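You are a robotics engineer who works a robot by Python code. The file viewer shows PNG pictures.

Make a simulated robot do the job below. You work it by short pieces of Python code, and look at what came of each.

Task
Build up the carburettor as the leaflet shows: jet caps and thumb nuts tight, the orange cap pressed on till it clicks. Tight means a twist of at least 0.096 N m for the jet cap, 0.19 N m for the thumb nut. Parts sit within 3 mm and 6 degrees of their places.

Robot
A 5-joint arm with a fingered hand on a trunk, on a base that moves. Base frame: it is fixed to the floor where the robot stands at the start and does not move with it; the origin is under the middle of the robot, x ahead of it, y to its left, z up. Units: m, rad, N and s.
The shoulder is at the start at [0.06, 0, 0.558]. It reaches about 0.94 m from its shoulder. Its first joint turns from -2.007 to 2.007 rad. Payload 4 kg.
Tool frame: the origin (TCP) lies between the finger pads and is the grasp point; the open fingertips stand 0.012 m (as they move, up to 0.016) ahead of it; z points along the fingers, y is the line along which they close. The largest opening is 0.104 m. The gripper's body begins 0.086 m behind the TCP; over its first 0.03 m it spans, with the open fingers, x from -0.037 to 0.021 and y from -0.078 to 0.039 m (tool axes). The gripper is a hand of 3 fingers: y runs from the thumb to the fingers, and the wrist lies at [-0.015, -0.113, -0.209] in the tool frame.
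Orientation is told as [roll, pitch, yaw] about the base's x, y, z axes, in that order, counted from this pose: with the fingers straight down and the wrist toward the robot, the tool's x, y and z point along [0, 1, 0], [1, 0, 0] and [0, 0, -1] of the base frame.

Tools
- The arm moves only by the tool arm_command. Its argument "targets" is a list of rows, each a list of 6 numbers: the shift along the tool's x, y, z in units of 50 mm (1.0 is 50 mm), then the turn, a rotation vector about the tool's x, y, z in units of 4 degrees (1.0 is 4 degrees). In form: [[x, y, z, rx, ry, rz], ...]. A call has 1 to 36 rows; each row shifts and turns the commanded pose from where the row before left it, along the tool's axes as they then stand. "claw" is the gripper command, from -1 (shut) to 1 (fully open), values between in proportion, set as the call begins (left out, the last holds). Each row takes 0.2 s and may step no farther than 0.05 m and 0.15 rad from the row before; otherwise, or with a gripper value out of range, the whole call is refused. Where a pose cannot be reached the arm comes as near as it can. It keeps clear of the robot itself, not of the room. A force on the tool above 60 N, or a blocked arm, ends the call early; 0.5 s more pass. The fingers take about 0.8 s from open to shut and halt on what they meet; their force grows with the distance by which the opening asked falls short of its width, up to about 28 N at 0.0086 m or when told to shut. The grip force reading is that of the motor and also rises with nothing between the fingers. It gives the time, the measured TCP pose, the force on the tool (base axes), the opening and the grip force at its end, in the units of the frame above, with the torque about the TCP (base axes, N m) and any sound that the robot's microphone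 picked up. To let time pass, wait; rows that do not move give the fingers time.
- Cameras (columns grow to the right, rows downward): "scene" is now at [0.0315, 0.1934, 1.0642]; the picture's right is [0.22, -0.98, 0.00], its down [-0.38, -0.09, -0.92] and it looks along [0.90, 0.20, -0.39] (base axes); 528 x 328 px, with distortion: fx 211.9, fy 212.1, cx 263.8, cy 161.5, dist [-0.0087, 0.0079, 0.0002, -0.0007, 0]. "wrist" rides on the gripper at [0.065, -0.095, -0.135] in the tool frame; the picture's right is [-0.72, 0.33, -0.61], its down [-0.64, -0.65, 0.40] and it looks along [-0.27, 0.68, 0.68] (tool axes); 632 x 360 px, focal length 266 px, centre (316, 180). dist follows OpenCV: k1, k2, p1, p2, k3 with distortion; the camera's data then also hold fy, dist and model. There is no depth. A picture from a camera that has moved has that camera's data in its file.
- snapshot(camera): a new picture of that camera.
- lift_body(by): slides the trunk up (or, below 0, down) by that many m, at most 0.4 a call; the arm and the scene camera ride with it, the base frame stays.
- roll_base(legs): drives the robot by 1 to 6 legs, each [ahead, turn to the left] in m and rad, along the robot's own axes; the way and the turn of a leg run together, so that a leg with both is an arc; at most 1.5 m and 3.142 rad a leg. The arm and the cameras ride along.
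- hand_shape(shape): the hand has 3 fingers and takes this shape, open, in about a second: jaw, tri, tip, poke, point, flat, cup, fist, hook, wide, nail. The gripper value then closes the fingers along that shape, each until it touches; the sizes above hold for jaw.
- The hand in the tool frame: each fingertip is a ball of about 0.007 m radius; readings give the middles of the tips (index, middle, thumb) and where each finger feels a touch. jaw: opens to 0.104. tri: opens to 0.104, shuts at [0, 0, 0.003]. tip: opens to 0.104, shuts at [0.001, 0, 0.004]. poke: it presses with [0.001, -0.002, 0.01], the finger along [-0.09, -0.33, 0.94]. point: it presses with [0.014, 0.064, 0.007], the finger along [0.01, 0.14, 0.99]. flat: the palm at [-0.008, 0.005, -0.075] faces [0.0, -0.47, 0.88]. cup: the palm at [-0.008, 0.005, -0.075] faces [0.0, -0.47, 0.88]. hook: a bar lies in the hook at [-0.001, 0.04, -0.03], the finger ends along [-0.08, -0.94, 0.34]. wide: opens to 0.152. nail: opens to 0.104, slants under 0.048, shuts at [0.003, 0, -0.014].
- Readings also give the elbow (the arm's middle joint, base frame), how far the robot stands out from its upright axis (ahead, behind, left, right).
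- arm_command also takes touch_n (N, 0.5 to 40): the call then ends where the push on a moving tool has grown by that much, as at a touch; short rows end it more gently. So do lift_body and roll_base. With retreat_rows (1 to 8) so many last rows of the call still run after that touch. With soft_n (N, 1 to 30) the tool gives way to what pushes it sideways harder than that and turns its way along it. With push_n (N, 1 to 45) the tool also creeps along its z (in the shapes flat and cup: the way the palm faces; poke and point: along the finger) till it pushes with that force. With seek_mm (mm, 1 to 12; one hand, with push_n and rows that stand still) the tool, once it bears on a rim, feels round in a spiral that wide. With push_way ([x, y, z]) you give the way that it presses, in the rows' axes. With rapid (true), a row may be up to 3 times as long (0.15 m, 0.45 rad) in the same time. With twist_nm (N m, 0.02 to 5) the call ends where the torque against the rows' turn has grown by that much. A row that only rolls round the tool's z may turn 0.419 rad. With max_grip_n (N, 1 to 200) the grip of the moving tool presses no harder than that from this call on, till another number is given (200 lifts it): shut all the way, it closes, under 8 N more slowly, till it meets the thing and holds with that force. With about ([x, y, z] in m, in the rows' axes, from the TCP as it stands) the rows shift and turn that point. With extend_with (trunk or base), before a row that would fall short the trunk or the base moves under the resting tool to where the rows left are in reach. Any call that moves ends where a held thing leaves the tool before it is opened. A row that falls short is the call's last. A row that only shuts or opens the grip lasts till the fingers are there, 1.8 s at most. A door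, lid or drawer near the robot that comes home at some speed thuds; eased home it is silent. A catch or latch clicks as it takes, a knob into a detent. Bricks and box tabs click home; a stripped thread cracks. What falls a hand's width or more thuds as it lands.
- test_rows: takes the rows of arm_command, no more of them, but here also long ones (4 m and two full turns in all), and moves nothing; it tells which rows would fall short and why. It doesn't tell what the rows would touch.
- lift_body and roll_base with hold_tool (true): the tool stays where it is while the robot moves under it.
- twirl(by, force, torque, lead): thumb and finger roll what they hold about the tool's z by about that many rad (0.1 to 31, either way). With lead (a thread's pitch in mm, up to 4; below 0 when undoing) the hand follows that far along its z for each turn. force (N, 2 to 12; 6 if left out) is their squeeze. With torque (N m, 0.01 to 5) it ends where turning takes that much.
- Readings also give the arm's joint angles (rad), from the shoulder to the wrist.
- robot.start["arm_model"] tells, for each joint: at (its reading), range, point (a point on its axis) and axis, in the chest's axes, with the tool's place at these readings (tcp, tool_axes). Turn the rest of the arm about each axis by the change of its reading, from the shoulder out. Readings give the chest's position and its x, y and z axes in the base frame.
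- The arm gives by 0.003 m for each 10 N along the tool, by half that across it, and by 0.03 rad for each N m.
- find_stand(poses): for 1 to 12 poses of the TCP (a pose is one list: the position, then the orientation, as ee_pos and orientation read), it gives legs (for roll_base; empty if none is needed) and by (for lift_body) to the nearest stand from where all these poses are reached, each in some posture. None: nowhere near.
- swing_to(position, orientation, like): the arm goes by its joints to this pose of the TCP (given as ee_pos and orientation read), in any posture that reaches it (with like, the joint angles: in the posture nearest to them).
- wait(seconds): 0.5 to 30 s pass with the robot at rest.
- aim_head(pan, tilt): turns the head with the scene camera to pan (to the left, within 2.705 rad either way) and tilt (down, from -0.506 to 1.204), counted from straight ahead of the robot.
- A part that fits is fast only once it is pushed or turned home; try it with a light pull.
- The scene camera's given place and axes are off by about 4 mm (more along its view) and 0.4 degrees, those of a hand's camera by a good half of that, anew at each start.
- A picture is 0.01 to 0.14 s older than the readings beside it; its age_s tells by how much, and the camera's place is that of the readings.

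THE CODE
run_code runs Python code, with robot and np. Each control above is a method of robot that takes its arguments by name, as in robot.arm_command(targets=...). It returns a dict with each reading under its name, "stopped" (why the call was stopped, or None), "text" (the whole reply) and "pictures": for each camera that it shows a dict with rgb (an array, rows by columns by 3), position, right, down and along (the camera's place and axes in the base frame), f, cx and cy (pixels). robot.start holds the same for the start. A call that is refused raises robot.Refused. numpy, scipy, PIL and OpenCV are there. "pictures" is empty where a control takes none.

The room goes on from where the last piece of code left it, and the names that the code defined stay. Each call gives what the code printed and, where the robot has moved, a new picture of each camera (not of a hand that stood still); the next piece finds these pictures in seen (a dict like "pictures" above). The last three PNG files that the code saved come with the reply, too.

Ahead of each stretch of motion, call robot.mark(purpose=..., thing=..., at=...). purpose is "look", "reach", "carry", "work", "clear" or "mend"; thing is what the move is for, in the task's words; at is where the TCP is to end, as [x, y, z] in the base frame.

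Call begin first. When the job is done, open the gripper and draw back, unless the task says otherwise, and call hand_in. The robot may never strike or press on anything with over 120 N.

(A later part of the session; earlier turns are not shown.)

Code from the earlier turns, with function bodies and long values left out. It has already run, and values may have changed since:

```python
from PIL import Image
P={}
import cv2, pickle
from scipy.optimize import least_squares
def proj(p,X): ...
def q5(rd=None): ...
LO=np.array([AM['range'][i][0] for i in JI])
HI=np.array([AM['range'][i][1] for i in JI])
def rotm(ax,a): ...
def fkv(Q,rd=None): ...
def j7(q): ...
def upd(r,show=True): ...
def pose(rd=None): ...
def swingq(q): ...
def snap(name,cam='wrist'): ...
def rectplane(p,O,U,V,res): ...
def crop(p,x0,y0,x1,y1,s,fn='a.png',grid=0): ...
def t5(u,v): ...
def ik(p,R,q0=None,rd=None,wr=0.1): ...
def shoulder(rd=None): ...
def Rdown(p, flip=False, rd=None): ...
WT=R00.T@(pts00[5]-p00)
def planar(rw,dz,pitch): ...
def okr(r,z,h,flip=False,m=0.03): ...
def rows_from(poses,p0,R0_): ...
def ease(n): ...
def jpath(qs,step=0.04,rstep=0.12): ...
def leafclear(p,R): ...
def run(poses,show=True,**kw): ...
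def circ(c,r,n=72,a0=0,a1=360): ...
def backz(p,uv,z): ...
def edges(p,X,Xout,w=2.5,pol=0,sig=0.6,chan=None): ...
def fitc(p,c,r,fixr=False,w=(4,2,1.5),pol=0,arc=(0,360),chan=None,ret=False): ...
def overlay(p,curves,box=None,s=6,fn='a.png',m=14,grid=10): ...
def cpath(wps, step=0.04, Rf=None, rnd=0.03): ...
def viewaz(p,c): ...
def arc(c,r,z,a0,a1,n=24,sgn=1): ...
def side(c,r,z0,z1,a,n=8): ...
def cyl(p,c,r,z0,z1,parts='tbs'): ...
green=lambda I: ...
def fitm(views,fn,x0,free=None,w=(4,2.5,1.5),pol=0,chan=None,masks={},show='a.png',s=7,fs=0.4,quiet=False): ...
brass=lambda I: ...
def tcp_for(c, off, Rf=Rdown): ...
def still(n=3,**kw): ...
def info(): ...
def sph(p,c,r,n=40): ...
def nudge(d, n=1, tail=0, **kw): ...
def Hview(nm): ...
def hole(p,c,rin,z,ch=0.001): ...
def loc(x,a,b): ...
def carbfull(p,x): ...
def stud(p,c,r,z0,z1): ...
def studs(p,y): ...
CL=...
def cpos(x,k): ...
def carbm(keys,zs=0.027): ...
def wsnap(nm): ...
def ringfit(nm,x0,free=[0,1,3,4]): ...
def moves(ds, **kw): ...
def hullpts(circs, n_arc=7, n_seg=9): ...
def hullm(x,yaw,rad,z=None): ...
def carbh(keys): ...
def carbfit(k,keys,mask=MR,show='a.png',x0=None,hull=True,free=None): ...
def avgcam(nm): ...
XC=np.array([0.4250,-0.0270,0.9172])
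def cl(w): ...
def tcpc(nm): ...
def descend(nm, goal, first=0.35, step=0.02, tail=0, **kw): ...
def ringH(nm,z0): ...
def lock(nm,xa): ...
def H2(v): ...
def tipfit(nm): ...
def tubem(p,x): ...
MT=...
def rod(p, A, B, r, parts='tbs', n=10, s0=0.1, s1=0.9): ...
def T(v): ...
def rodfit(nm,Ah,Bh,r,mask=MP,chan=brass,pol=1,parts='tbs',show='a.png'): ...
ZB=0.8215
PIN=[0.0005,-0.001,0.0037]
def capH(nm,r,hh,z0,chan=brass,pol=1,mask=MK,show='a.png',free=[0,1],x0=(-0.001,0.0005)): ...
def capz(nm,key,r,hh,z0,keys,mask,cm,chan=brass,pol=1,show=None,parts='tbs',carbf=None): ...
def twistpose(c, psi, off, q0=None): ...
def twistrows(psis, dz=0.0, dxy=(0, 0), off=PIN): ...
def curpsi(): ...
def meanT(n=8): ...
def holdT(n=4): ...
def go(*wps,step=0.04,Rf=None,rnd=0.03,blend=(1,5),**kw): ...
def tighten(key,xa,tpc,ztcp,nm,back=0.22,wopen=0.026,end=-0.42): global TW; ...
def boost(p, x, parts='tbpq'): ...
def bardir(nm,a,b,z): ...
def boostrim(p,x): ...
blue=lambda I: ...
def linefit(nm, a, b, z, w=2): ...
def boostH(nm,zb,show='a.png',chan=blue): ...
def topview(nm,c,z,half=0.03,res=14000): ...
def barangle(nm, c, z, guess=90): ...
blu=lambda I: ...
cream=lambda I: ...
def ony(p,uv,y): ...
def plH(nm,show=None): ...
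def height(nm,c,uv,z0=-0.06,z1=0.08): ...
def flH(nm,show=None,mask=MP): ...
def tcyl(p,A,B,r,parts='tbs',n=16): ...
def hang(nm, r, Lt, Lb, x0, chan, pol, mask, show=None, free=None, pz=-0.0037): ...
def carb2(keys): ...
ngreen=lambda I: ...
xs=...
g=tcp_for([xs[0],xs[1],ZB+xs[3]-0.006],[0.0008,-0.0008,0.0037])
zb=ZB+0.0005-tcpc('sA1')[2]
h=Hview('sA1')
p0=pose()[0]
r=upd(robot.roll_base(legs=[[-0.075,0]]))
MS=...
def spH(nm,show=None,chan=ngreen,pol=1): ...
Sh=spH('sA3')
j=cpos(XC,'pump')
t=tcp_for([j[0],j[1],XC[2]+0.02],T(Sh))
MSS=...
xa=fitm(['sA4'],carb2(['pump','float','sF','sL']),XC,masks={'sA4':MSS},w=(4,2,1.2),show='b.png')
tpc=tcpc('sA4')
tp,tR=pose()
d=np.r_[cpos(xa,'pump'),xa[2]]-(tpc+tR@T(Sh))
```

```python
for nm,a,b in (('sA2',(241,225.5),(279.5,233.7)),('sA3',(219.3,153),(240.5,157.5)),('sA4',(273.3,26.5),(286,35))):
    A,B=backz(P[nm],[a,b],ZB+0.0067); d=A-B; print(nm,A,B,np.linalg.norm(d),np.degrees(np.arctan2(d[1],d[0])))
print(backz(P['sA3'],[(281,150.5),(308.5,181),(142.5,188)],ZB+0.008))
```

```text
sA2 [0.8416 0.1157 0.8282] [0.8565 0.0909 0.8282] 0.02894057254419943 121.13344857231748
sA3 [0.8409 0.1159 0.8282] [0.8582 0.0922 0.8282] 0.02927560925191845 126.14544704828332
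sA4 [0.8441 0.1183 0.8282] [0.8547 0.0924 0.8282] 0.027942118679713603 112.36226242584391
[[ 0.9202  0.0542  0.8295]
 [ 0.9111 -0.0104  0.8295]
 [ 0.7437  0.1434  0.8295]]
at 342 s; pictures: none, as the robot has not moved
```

```python
def tiltpose(c,th,off,q0=None,rd=None,yz=0.0):
    off=np.array(off); c=np.array(c)
    if q0 is None:
        s=shoulder(rd); q0=[-np.arctan2(c[1]-s[1],c[0]-s[0]),0.8,1.2,0.3,th*1.3]
    def f(q):
        a,b=fkv(q,rd); return np.r_[a[0]+b[0]@off-c,0.1*(b[0][2,1]-yz),0.1*(np.arctan2(b[0][2,0],-b[0][2,2])-th)]
    o=least_squares(f,np.clip(q0,LO+1e-6,HI-1e-6),bounds=(LO,HI),xtol=1e-12,ftol=1e-12,gtol=1e-14); a,b=fkv(o.x,rd)
    return a[0],b[0],o.x,np.abs(f(o.x)).max()
rdF={'chest position':[0.05,0,1.046],'chest axes':np.eye(3).tolist()}
PIN0=[0.0003,-0.001,0.0037]
BODY=np.array([[x,y,z] for x in(-0.037,0.021) for y in(-0.078,0.039) for z in(-0.086,-0.116)]+[[-0.02,-0.003,-0.05],[-0.028,0.03,-0.07],[0.085,-0.095,-0.135]])
for c,th in (([0.845,0.11,ZB+0.007],-29),([0.845,0.11,ZB+0.045],0),([0.842,0.14,ZB+0.04],30),([0.84,0.17,ZB+0.023],61)):
    a,b,q,e=tiltpose(c,np.radians(th),PIN0,rd=rdF); B=a+BODY@b.T; k=B[:,2].argmin()
    print(th,q,'yaw',np.degrees(np.arctan2(b[1,1],b[0,1])).round(1),e,'lowest body',B[k]-[0,0,ZB],'wrist',a+b@WT-[0,0,ZB])
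```

```text
-29 [-0.1683  0.9524  1.2858  0.1058 -0.7443] yaw 42.4 4.163336342344337e-17 lowest body [0.8379 0.1148 0.0638] wrist [0.7014 0.1004 0.2007]
0 [-0.1279  0.9574  1.0958  0.4425  0.    ] yaw 7.3 2.220446049250313e-16 lowest body [0.8456 0.0896 0.0987] wrist [0.7354 0.0804 0.2579]
30 [-0.1385  0.8816  1.3723  0.0807  0.7647] yaw -25.6 1.1102230246251565e-16 lowest body [0.821  0.1008 0.0764] wrist [0.6887 0.0806 0.2167]
61 [-0.1739  0.9652  1.588  -0.5848  1.2488] yaw -39.3 1.1102230246251565e-16 lowest body [0.8025 0.1273 0.0313] wrist [0.6303 0.0913 0.1128]
at 342 s; pictures: none, as the robot has not moved
```

```python
def tpath(keys,off=PIN0,step=0.035,rstep=0.11,rnd=0.03):
    # keys: (pinch point, tilt); starts from the present pose
    tp,tR=pose(); W=[np.r_[tp+tR@np.array(off),np.arctan2(tR[2,0],-tR[2,2])]]+[np.r_[c,th] for c,th in keys]; pts=[W[0]]
    for i in range(1,len(W)-1):
        a,b,c=W[i-1],W[i],W[i+1]; la,lc=np.linalg.norm((a-b)[:3]),np.linalg.norm((c-b)[:3]); d=min(rnd,la/2,lc/2); A=b+(a-b)/la*d; C=b+(c-b)/lc*d
        for t in np.linspace(0,1,9): pts.append((1-t)**2*A+2*t*(1-t)*b+t*t*C)
    pts.append(W[-1]); pts=np.array(pts); D=np.diff(pts,axis=0)
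    s=np.r_[0,np.cumsum(np.maximum(np.linalg.norm(D[:,:3],axis=1)/step,np.abs(D[:,3])*1.67/rstep)+1e-9)]; n=int(np.ceil(s[-1]+1.3)); si=ease(n)*s[-1]
    out=np.stack([np.interp(si,s,pts[:,k]) for k in range(4)],1); q=q5(); ps=[]
    a0,b0,q,e=tiltpose(W[0][:3],W[0][3],off,q)
    for o in out:
        a,b,q,e=tiltpose(o[:3],o[3],off,q); assert e<2e-4,(e,o); ps.append((a,b))
    return ps
TH=np.radians(-27); QA=np.array([0.8448,0.1105,ZB+0.007])
robot.mark(purpose='mend',thing='spring',at=QA.tolist())
p0=pose()[0]
run(tpath([(p0+[0.01,0,0.04],0),([0.62,0.06,0.98],TH*.5),([QA[0]-0.085,QA[1],0.9],TH)]),claw=cl(0.032))
r=upd(robot.roll_base(legs=[[0.085,0]])); print(r['robot x, y, heading'],r['chest position'])
run(tpath([(QA+[0,0,0.03],TH)],step=0.02)); wsnap('sB0'); crop('sB0',235,195,335,295,10,'a.png',10)
```

```text
t 345.3 pos [0.7593, 0.1124, 0.9046] ori [-0.476, 0.0, 0.715] F [-0.9, 0.3, 0.6] T [0.0, -0.02, -0.03] w 0.0319 g 0.0 stop None
   err [-0.3385  0.1769  1.1671] [-0.0036 -0.0031  0.0055]
t 346.7 pos [0.8435, 0.1119, 0.9064] ori [-0.478, -0.002, 0.713] F [0.0, -0.3, 0.1] T [0.01, 0.03, -0.01] w 0.0319 g 0.0 stop None
[0.0475, -0.0022, 0.002] [0.0477, -0.0003, 1.0462]
t 348.0 pos [0.8459, 0.1133, 0.8613] ori [-0.478, -0.002, 0.713] F [0.4, 0.1, -0.5] T [0.0, 0.0, -0.03] w 0.0319 g 0.1 stop None
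   err [ 1.2604  1.0768 -0.6329] [-0.0038 -0.0059  0.0041]
at 348 s; pictures: scene, wrist, a.png
```

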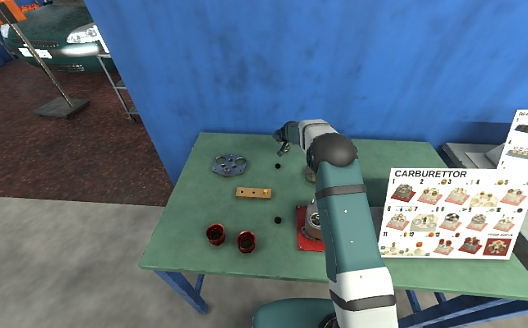

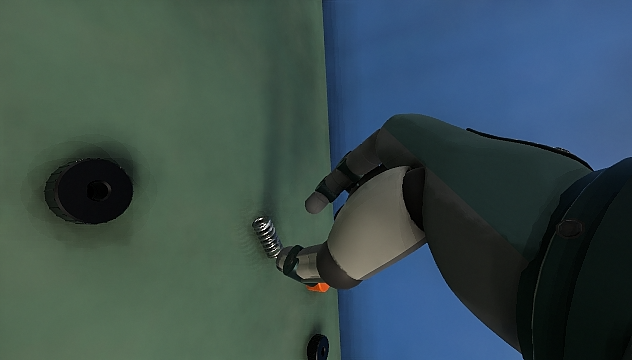

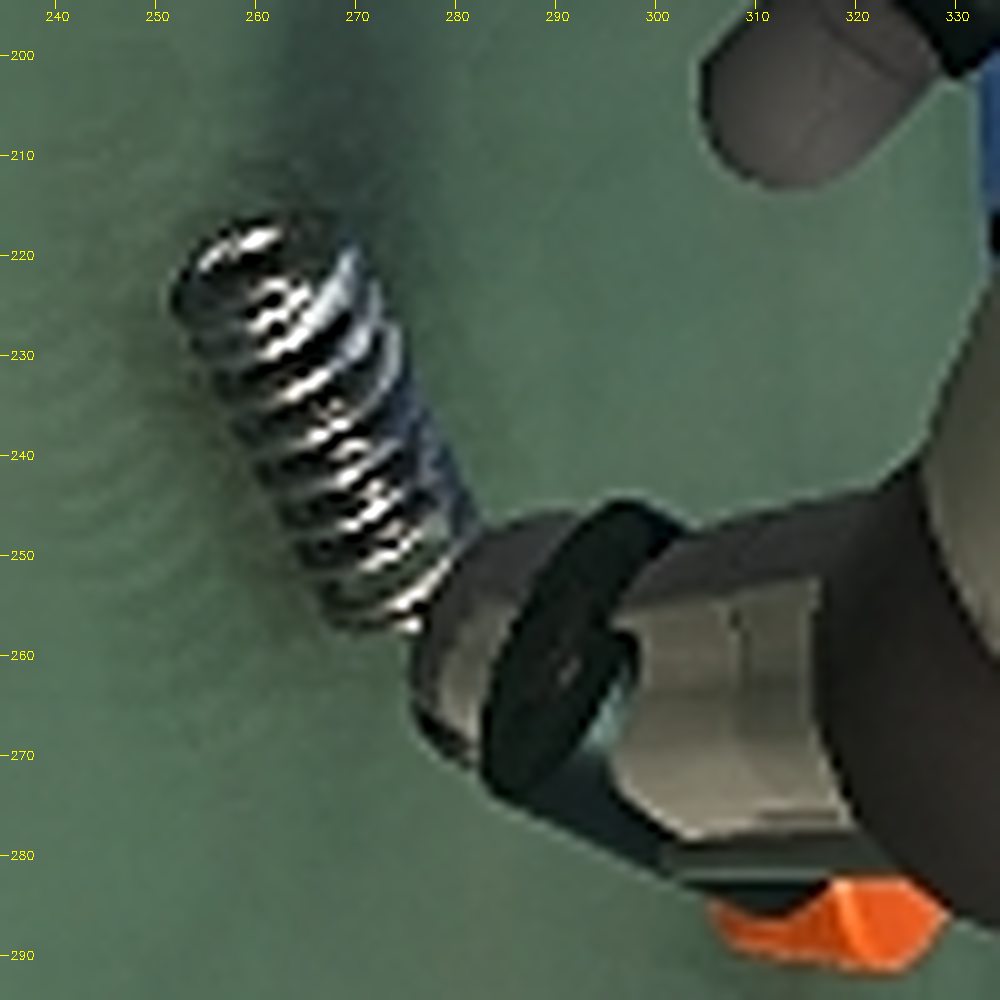

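```python
import inspect
print(PIN,PIN0,QA,ZB)
Image.fromarray(cv2.resize(P['sB0']['rgb'],None,fx=2,fy=2,interpolation=cv2.INTER_CUBIC)).save('a.png')
crop('sB0',235,200,305,275,12,'b.png',10);
```

```text
[0.0005, -0.001, 0.0037] [0.0003, -0.001, 0.0037] [0.8448 0.1105 0.8285] 0.8215
at 348 s; pictures: a.png, b.png
```

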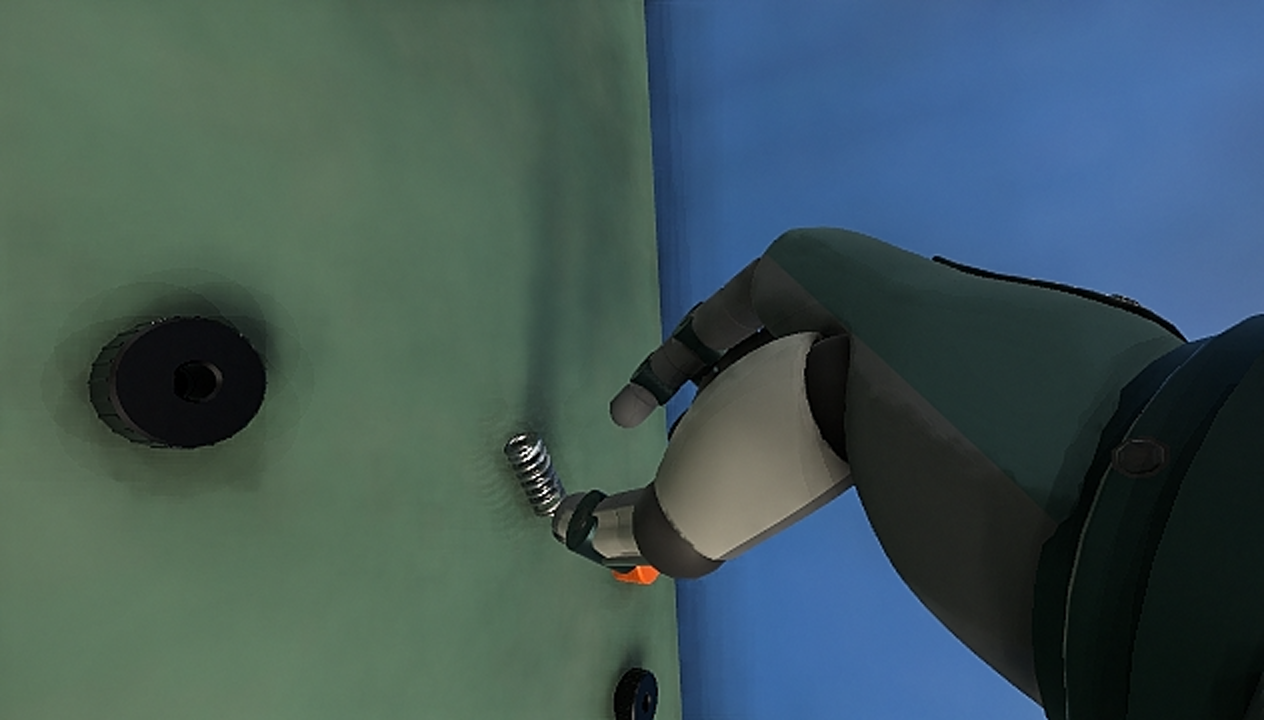

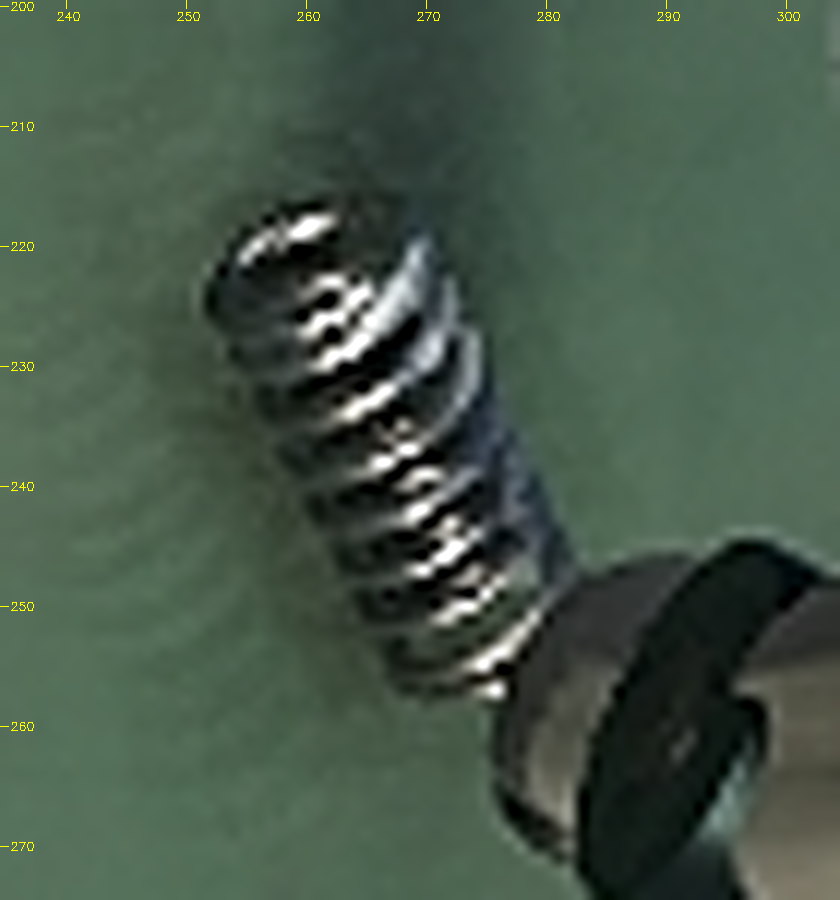

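```python
p=P['sB0']
print(backz(p,[(261,222.5),(274.5,252)],ZB+0.0067))
def sp(p,x):
    u=np.array([np.cos(x[2]*10),np.sin(x[2]*10),0]); c=np.array([x[0],x[1],ZB+x[3]])
    return tcyl(p,c+u*x[4]/2,c-u*x[4]/2,x[3],'tbs')
MS0=[(275,255),(281,247),(296,243),(320,250),(320,290),(275,280)]
xs=fitm(['sB0'],sp,[0.849,0.1033,np.radians(122)/10,0.0067,0.029],masks={'sB0':MS0},s=14)
print(np.degrees(xs[2]*10))
u=np.array([np.cos(xs[2]*10),np.sin(xs[2]*10),0]); c=np.array([xs[0],xs[1],ZB+xs[3]])
print(c+u*xs[4]/2,c-u*xs[4]/2)
tp,tR=pose(); print(tp,tR, tcpc('sB0')); info()
```

```text
[[0.8421 0.1168 0.8282]
 [0.8557 0.0926 0.8282]]
fit [849.1 104.2 211.    5.6  28.3] med 0.12 n 41
120.8926332881925
[0.8418 0.1163 0.8271] [0.8563 0.092  0.8271]
[0.8459 0.1133 0.8613] [[-0.5801  0.7564  0.3022]
 [ 0.6722  0.6541 -0.3468]
 [-0.46    0.002  -0.8879]] [0.846  0.1135 0.8619]
shape: tip
fingertips: [[-0.0001, 0.0229, 0.0038], [-0.008, -0.0048, -0.0468], [-0.0008, -0.0243, 0.0026]]
at 348 s; pictures: a.png
```

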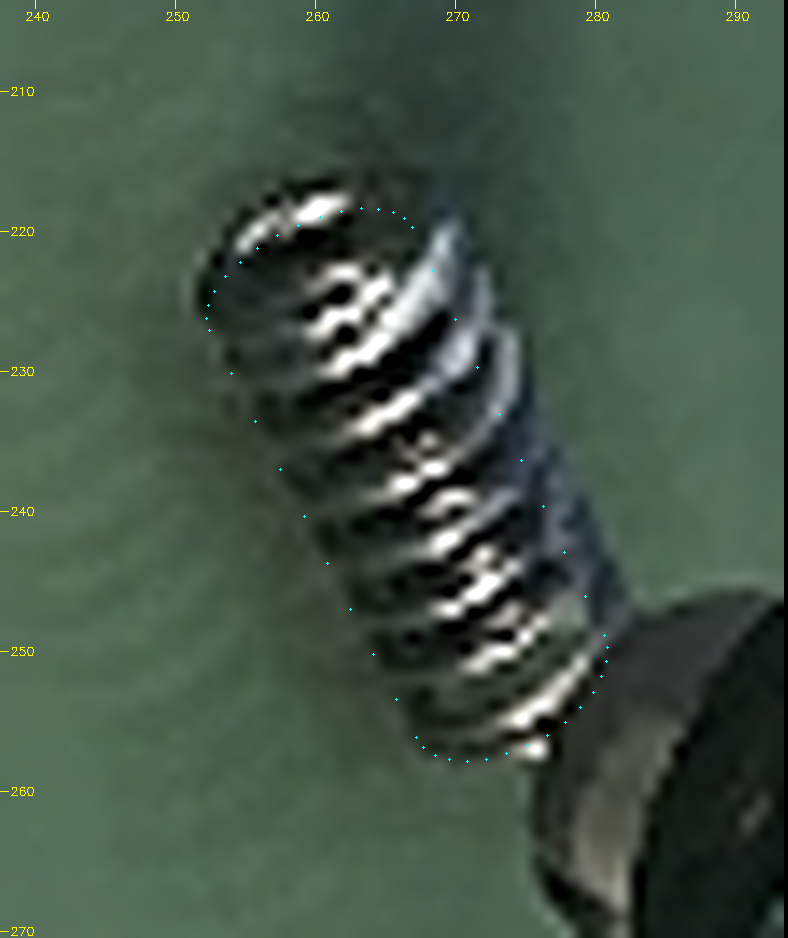

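```python
def curtilt():
    tp,tR=pose(); return np.arctan2(tR[2,0],-tR[2,2]),tR[2,1]
def trows(ds,dth=0.0,dyz=0.0,off=PIN0):
    tp,tR=pose(); c=tp+tR@np.array(off); th,yz=curtilt()
    a0,b0,q,e=tiltpose(c,th,off,q5(),yz=yz); ps=[]; n=len(ds)
    for i,d in enumerate(np.cumsum(np.array(ds,float),0)):
        f=(i+1)/n
        a,b,q,e=tiltpose(c+d,th+f*dth,off,q,yz=yz+f*dyz); assert e<2e-4,e; ps.append((a,b))
    return rows_from(ps,a0,b0)
def tmoves(ds,dth=0.0,dyz=0.0,off=PIN0,**kw): return upd(robot.arm_command(targets=trows(ds,dth,dyz,off),**kw))
uS=np.array([np.cos(np.radians(121)),np.sin(np.radians(121)),0]); SA=np.array([0.8419,0.1165,ZB+0.0067])
Q=SA-0.0055*uS; Q[2]=ZB+0.0075+0.003
tp,tR=pose(); d=Q-(tcpc('sB0')+tR@np.array(PIN0)); print(d*1000)
robot.mark(purpose='mend',thing='spring',at=(tp+d).tolist())
s=np.r_[0,ease(4)]; h=np.clip(s/0.5,0,1); pts=np.c_[h*d[0],h*d[1],s*d[2]]
tmoves(list(np.diff(pts,axis=0)),claw=cl(0.026),max_grip_n=2); info()
wsnap('sB1'); tp,tR=pose(); print(tcpc('sB1')+tR@np.array(PIN0))
ims=overlay('sB1',[X for X,_ in tcyl(P['sB1'],SA,SA-0.029*uS,0.0067)],box=(260,170,350,270),s=10)
```

```text
[ -1.4721   0.054  -26.4314]
t 349.2 pos [0.8427, 0.113, 0.8352] ori [-0.476, -0.002, 0.713] F [0.3, 0.0, -0.6] T [0.02, 0.01, -0.02] w 0.0257 g 0.1 stop None
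shape: tip
fingertips: [[-0.0001, 0.0201, 0.004], [-0.0086, -0.0043, -0.047], [0.0002, -0.0205, 0.0033]]
[0.843  0.1116 0.8319]
at 349 s; pictures: scene, wrist, a.png
```

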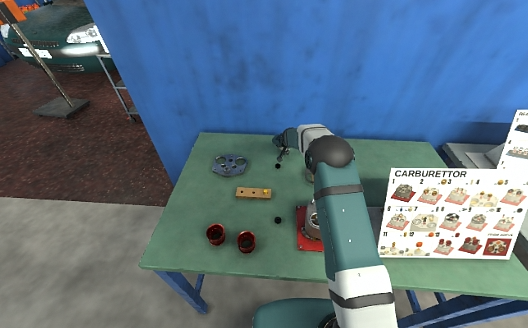

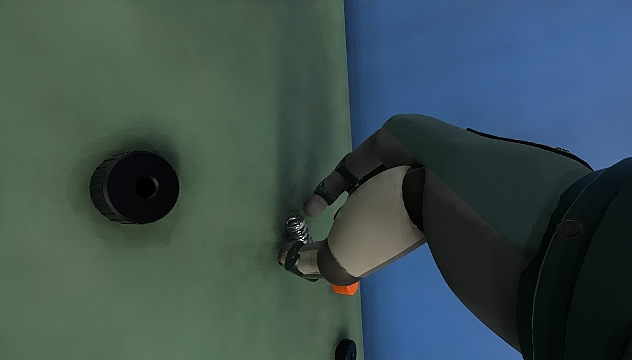

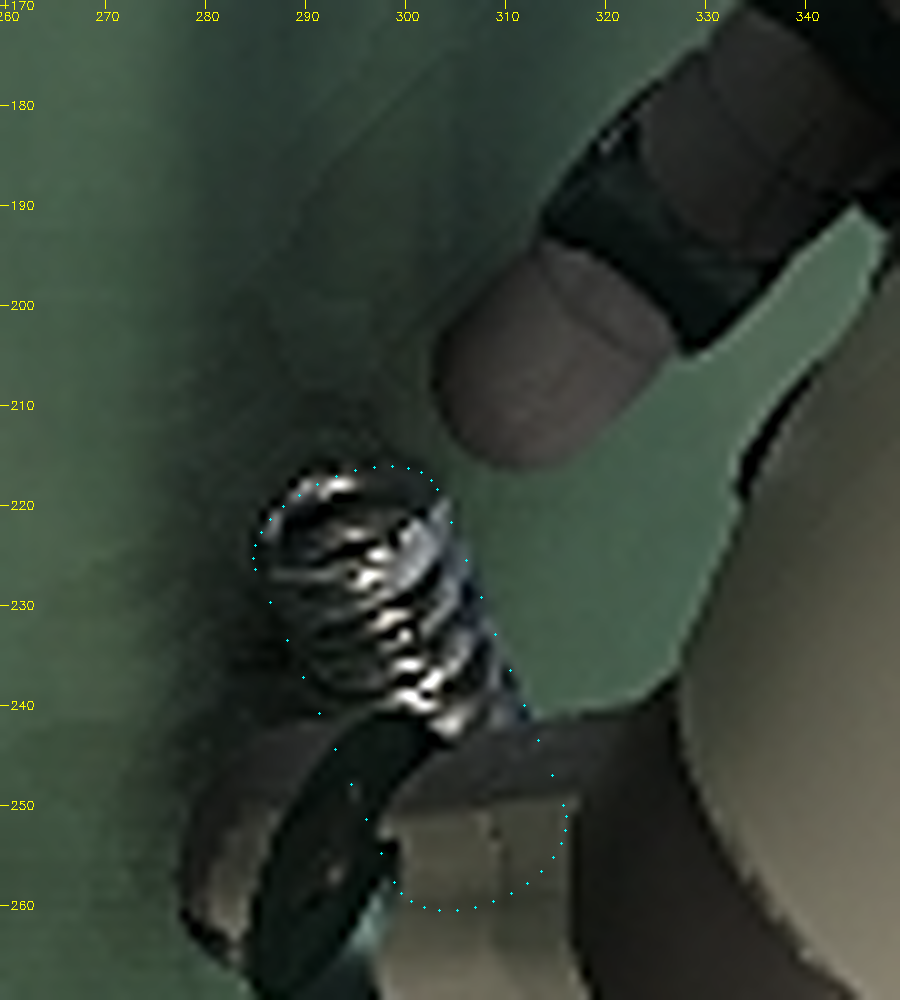

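```python
tmoves([[0.0009,0.0001,-0.0007],[0.0008,0.0001,-0.0008],[0,0,-0.0007],[0,0,-0.0005],[0,0,-0.0004],[0,0,-0.0003]],touch_n=1.5); info()
wsnap('sB2'); tp,tR=pose(); print(tcpc('sB2')+tR@np.array(PIN0))
ims=overlay('sB2',[X for X,_ in tcyl(P['sB2'],SA,SA-0.029*uS,0.0067)],box=(260,170,350,270),s=10)
```

```text
t 351.0 pos [0.8437, 0.1132, 0.8329] ori [-0.476, -0.002, 0.713] F [0.0, -0.1, 0.0] T [0.01, 0.0, -0.03] w 0.0257 g 0.1 stop stopped in row 6: the force on the tool changed by as much as was asked; the commanded pose now lies on the row's line, as far along as the tool got
shape: tip
fingertips: [[-0.0001, 0.0201, 0.004], [-0.0086, -0.0043, -0.047], [0.0002, -0.0205, 0.0033]]
stopped in row 6: the force on the tool changed by as much as was asked; the commanded pose now lies on the row's line, as far along as the tool got
[0.8438 0.1115 0.8295]
at 351 s; pictures: scene, wrist, a.png
```

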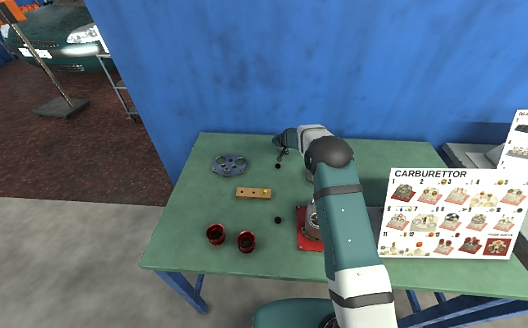

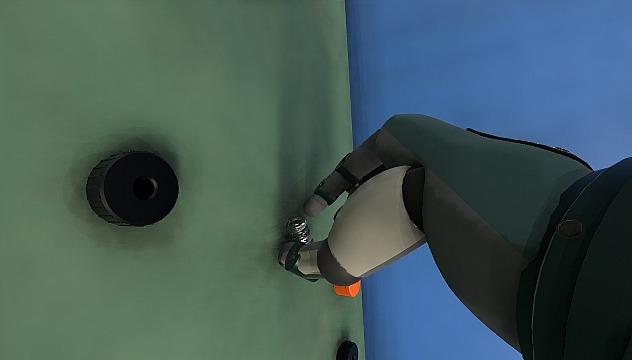

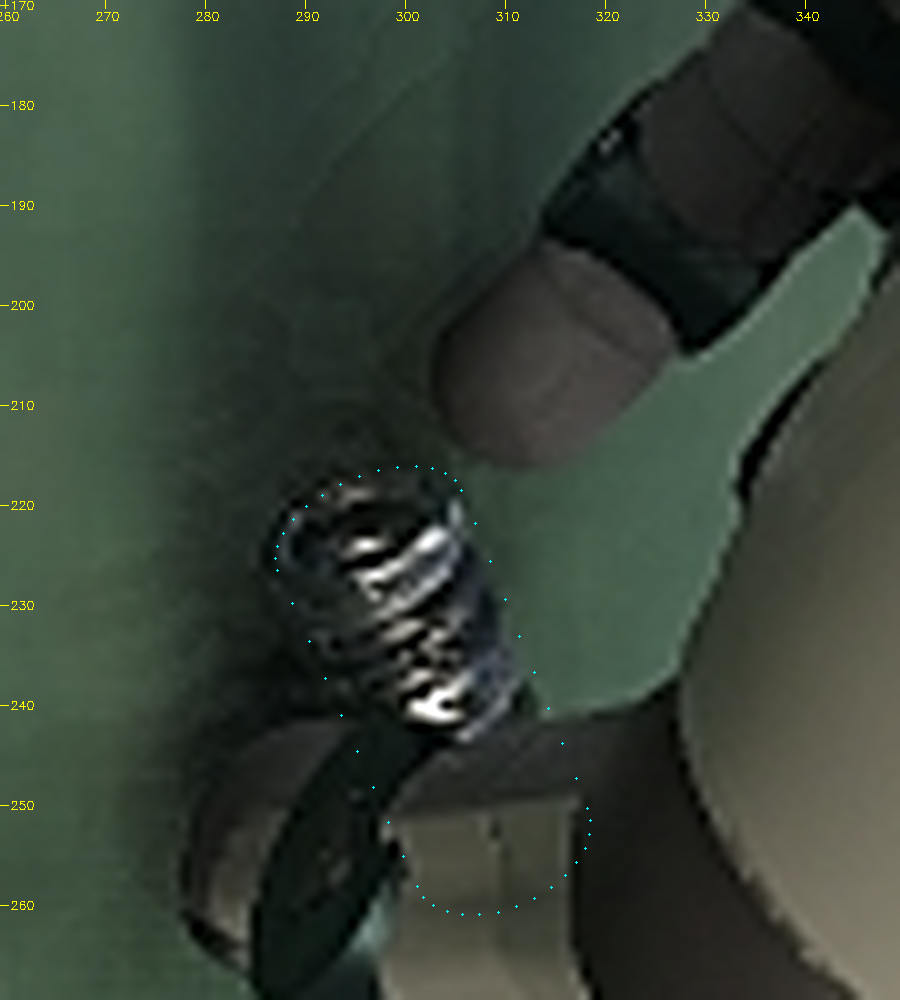

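```python
rows=trows([[0.0006,-0.0005,-0.0002]])+[[0]*6]*5
upd(robot.arm_command(targets=rows,claw=-1,max_grip_n=2)); info()
wsnap('sB3'); tp,tR=pose(); print(tcpc('sB3')+tR@np.array(PIN0))
ims=overlay('sB3',[X for X,_ in tcyl(P['sB3'],SA,SA-0.029*uS,0.0067)],box=(260,170,350,270),s=10)
```

```text
t 352.2 pos [0.8442, 0.1133, 0.8332] ori [-0.472, -0.004, 0.71] F [1.1, 0.2, 2.9] T [0.02, -0.03, 0.02] w 0.0083 g 2.1 stop None
mean force: [0.6, 0.41, 2.43]
shape: tip
fingertips: [[0.0009, 0.0109, 0.0048], [-0.009, -0.0044, -0.0485], [0.0001, -0.0149, 0.0032]]
touch: [[0.002, 0.0088, 0.0083], -, [-0.0004, -0.0079, 0.0045]]
[0.8449 0.1114 0.8301]
at 352 s; pictures: scene, wrist, a.png
```

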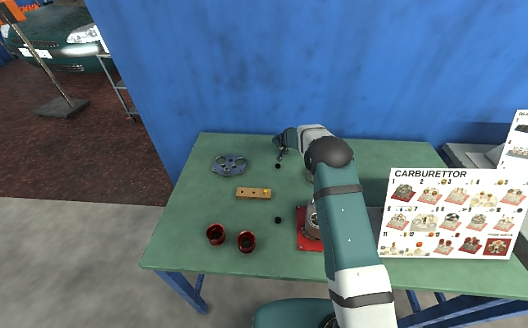

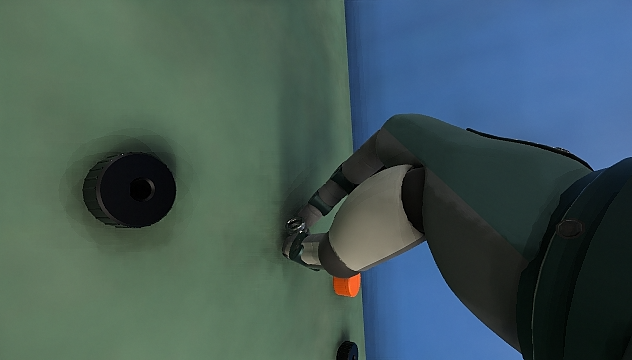

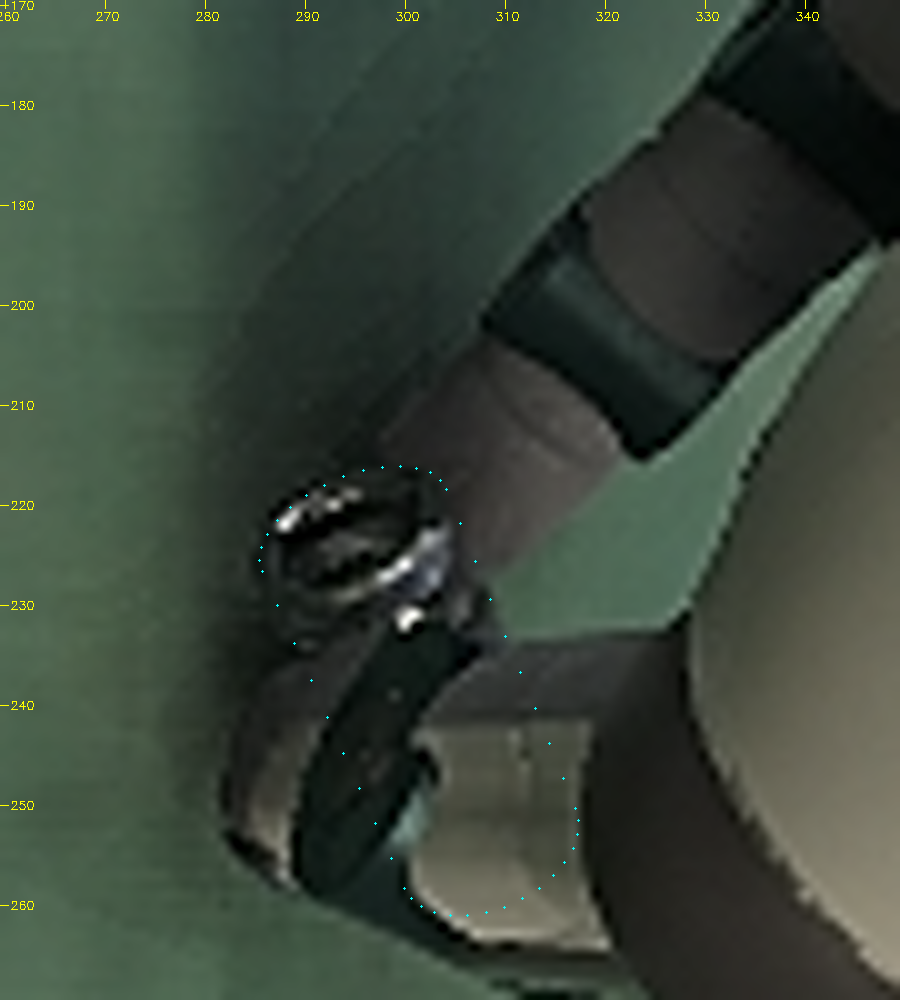

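```python
tp,tR=pose(); robot.mark(purpose='mend',thing='spring',at=(tp+[0,0,0.04]).tolist())
tmoves([[0,0,0.002],[0,0,0.005],[0,0,0.009],[0,0,0.012],[0,0,0.012]]); info()
wsnap('sB4'); 
crop('sB4',260,170,350,280,9,'a.png',10);
```

```text
t 353.7 pos [0.8465, 0.1124, 0.8735] ori [-0.472, -0.002, 0.71] F [-0.3, 0.7, -0.2] T [-0.03, 0.0, 0.02] w 0.0084 g 2.5 stop None
shape: tip
fingertips: [[0.0014, 0.0099, 0.0033], [-0.009, -0.0044, -0.0498], [0.0001, -0.0149, 0.0032]]
touch: [[0.001, 0.0038, 0.0038], -, [-0.0001, -0.0085, 0.0042]]
at 354 s; pictures: scene, wrist, a.png
```

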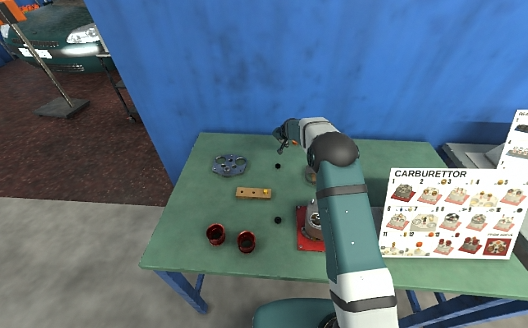

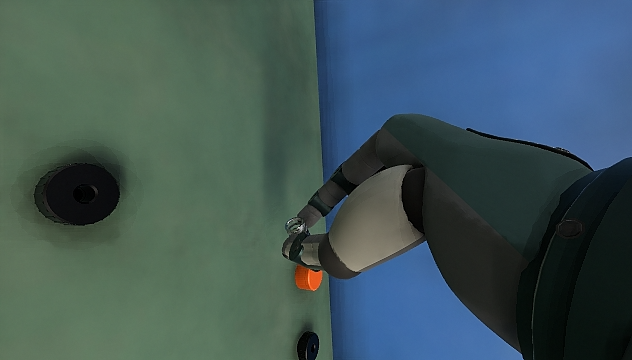

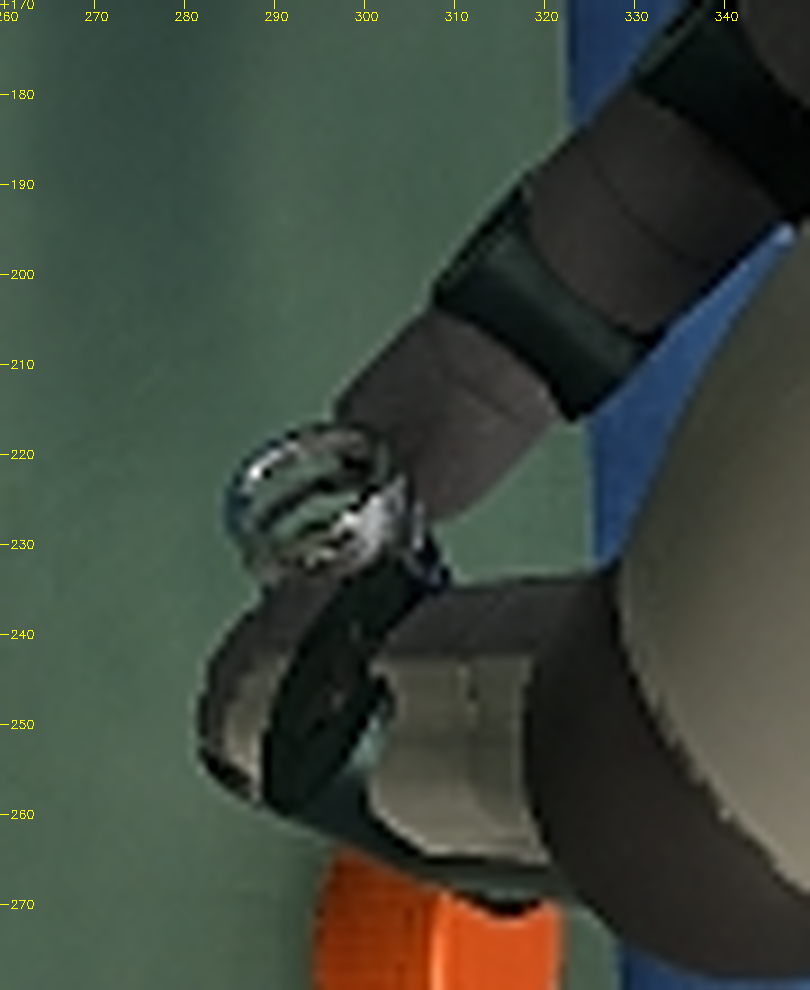

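```python
snap('sS1','scene'); wsnap('sB5')
a=crop('sS1',262,125,310,170,16,None,10); b=crop('sB5',275,205,320,250,16,None,10)
Image.fromarray(np.hstack([a,b])).save('a.png')
print(proj(P['sS1'],tcpc('sB5')+pose()[1]@np.array(PIN0)))
```

```text
[[285.8528 144.0414]]
at 354 s; pictures: a.png
```

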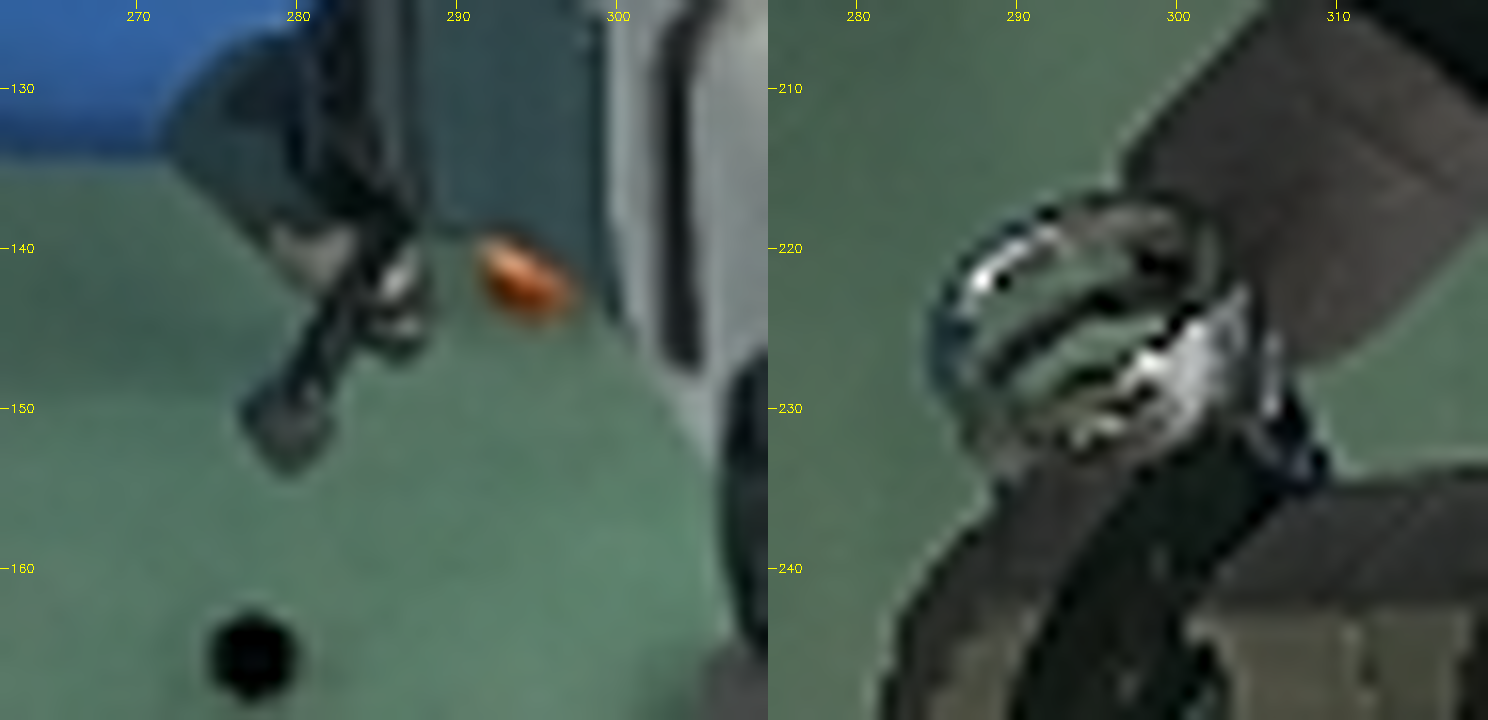

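```python
def springrings(nm,cT,aT,l0=0.0055,r=0.0056,pitch=0.0036,n=8):
    tp,tR=pose(P[nm]['rd']); tp=tcpc(nm); aT=np.array(aT)/np.linalg.norm(aT); e1=np.cross(aT,[0,1,0]); e1/=np.linalg.norm(e1); e2=np.cross(aT,e1); t=np.linspace(0,2*np.pi,50)
    return [tp+(np.array(cT)+aT*(-l0+k*pitch)+r*(np.cos(t)[:,None]*e1+np.sin(t)[:,None]*e2))@tR.T for k in range(n)]
ims=[]
for aT in [(-0.888,0,0.46),(-0.875,-0.17,0.453),(-0.7,0,0.71)]:
    ims.append(overlay('sB5',springrings('sB5',(0.0005,-0.0024,0.004),aT,n=3),box=(278,210,316,248),s=12,fn=None))
Image.fromarray(np.hstack(ims)).save('a.png')
```

```text
at 354 s; pictures: a.png
```

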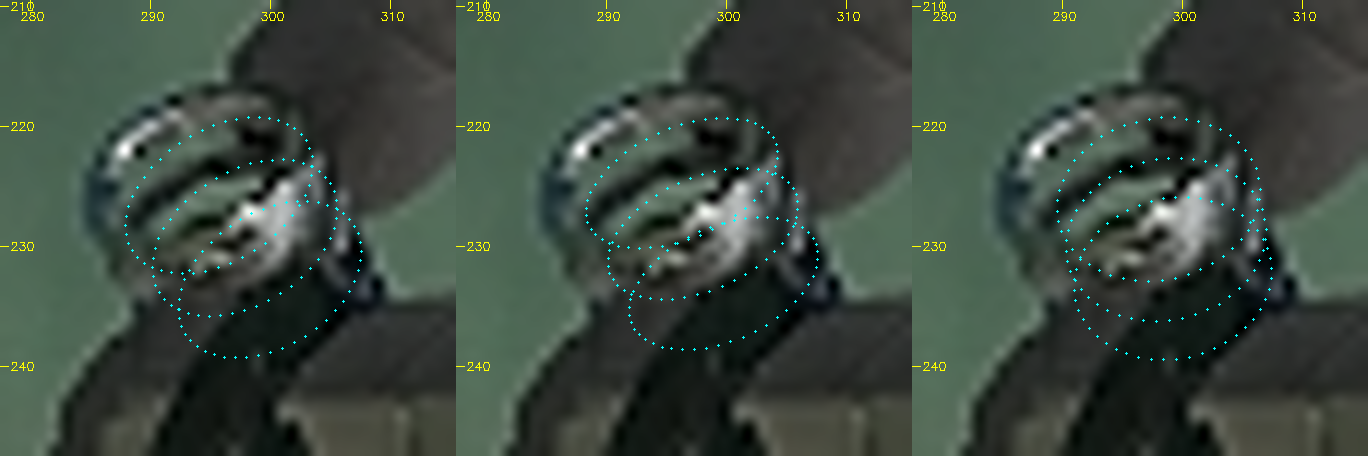

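```python
print(list(P.keys()))
ims=[]
for nm in ['fA4','fA5','sA3','tB5','bA8']:
    p=P[nm]; uv=proj(p,[0.69,-0.05,0.85]); print(nm,uv,p['position'])
    ims.append(p['rgb'])
Image.fromarray(np.vstack([np.hstack(ims[:2]),np.hstack(ims[2:4]),np.hstack([ims[4],ims[4]*0])])).save('a.png')
```

```text
['s0', 's1', 's2', 'L1', 'L2', 'L3', 's3', 'c1', 'v1', 'v2', 'rA0', 'rA1', 'rA2', 'rA2H', 'rA3', 'rA4', 'rA5', 'rA6', 'rA7', 'rA8', 'rA9', 'rB0', 'rB1', 'rB1H', 'rB2', 'rB2H', 'rB3', 'rB4', 'tA0', 'tA0H', 'rB0H', 'rA0H', 'tA1', 'tA2', 'tA3', 'tA3H', 'tA4', 'tA4H', 'tA5', 'tA6', 'tB0', 'tB1', 'tB2', 'tB3', 'tB3H', 'tB4', 'tB5', 'tB6', 'kA0', 'kA1', 'kA2', 'kA1H', 'kA2H', 'kA3', 'kA3H', 'kA4', 'kA4H', 'kA5', 'kA5H', 'kA6', 'kA7', 'kA8', 'kA9', 'kB0', 'kB1', 'kB2', 'kB2H', 'kB3', 'kB3H', 'kB4', 'kB4H', 'kB5', 'kB6', 'kB7', 'bB0', 'bB1', 'bB2', 'bB2H', 'bB3', 'bB3H', 'bB4', 'bB4H', 'bB5', 'bB5H', 'bB6', 'bB6H', 'bB7', 'bA0', 'bA2', 'bA2H', 'bA4', 'bA4H', 'bA5', 'bA5H', 'bA6', 'bA7', 'bA8', 'bA9', 'bA10', 'bA11', 'pA0', 'pA1', 'pA1H', 'pA2', 'pA3', 'pA2H', 'pA3H', 'pA4', 'pA4H', 'pA5', 'pA6', 'fA0', 'fA1', 'fA1H', 'fA2', 'fA3', 'fA2H', 'fA3H', 'fA4', 'fA4H', 'fA5', 'fA6', 'sA0', 'sA1', 'sA1H', 'sA2', 'sA3', 'sA2H', 'sA3H', 'sA4', 'sB0', 'sB1', 'sB2', 'sB3', 'sB4', 'sS1', 'sB5']
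fA4 [[302.2579 151.5595]] [0.4062 0.0423 1.1169]
fA5 [[320.9137 130.9099]] [0.3984 0.0401 1.0707]
sA3 [[270.1874 336.7447]] [0.6212 0.0904 1.1292]
tB5 [[307.9576 104.1971]] [0.3742 0.0241 1.0698]
bA8 [[264.5872  67.5601]] [0.3505 0.0056 1.0746]
at 354 s; pictures: a.png
```

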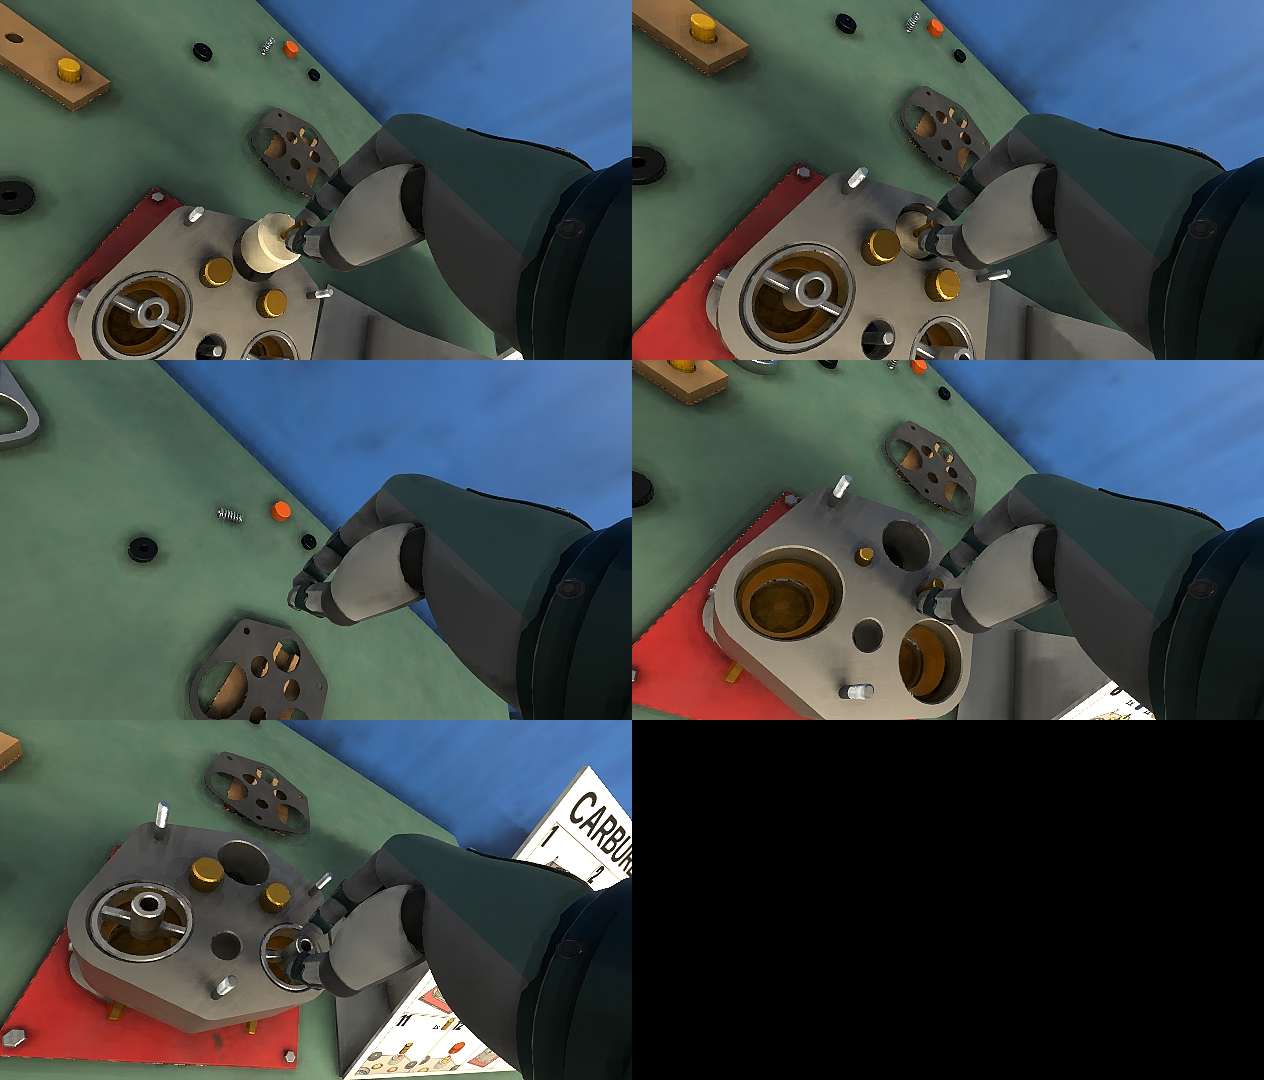

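```python
print(CL)
crop('sA3',175,245,345,360,8,'a.png',10); crop('bA8',195,20,320,125,10,'b.png',10);
```

```text
{'boreL': (0, 0.046, 0.0242), 'boreR': (0, -0.046, 0.0242), 'jetL': (0.036, 0.024, 0.0047), 'jetR': (0.036, -0.024, 0.0047), 'pump': (-0.004, 0, 0.0087), 'float': (0.065, 0, 0.0197), 'sF': (-0.0337, 0, 0.0029), 'sL': (0.059, 0.058, 0.0029), 'sR': (0.059, -0.058, 0.0029)}
at 354 s; pictures: a.png, b.png
```

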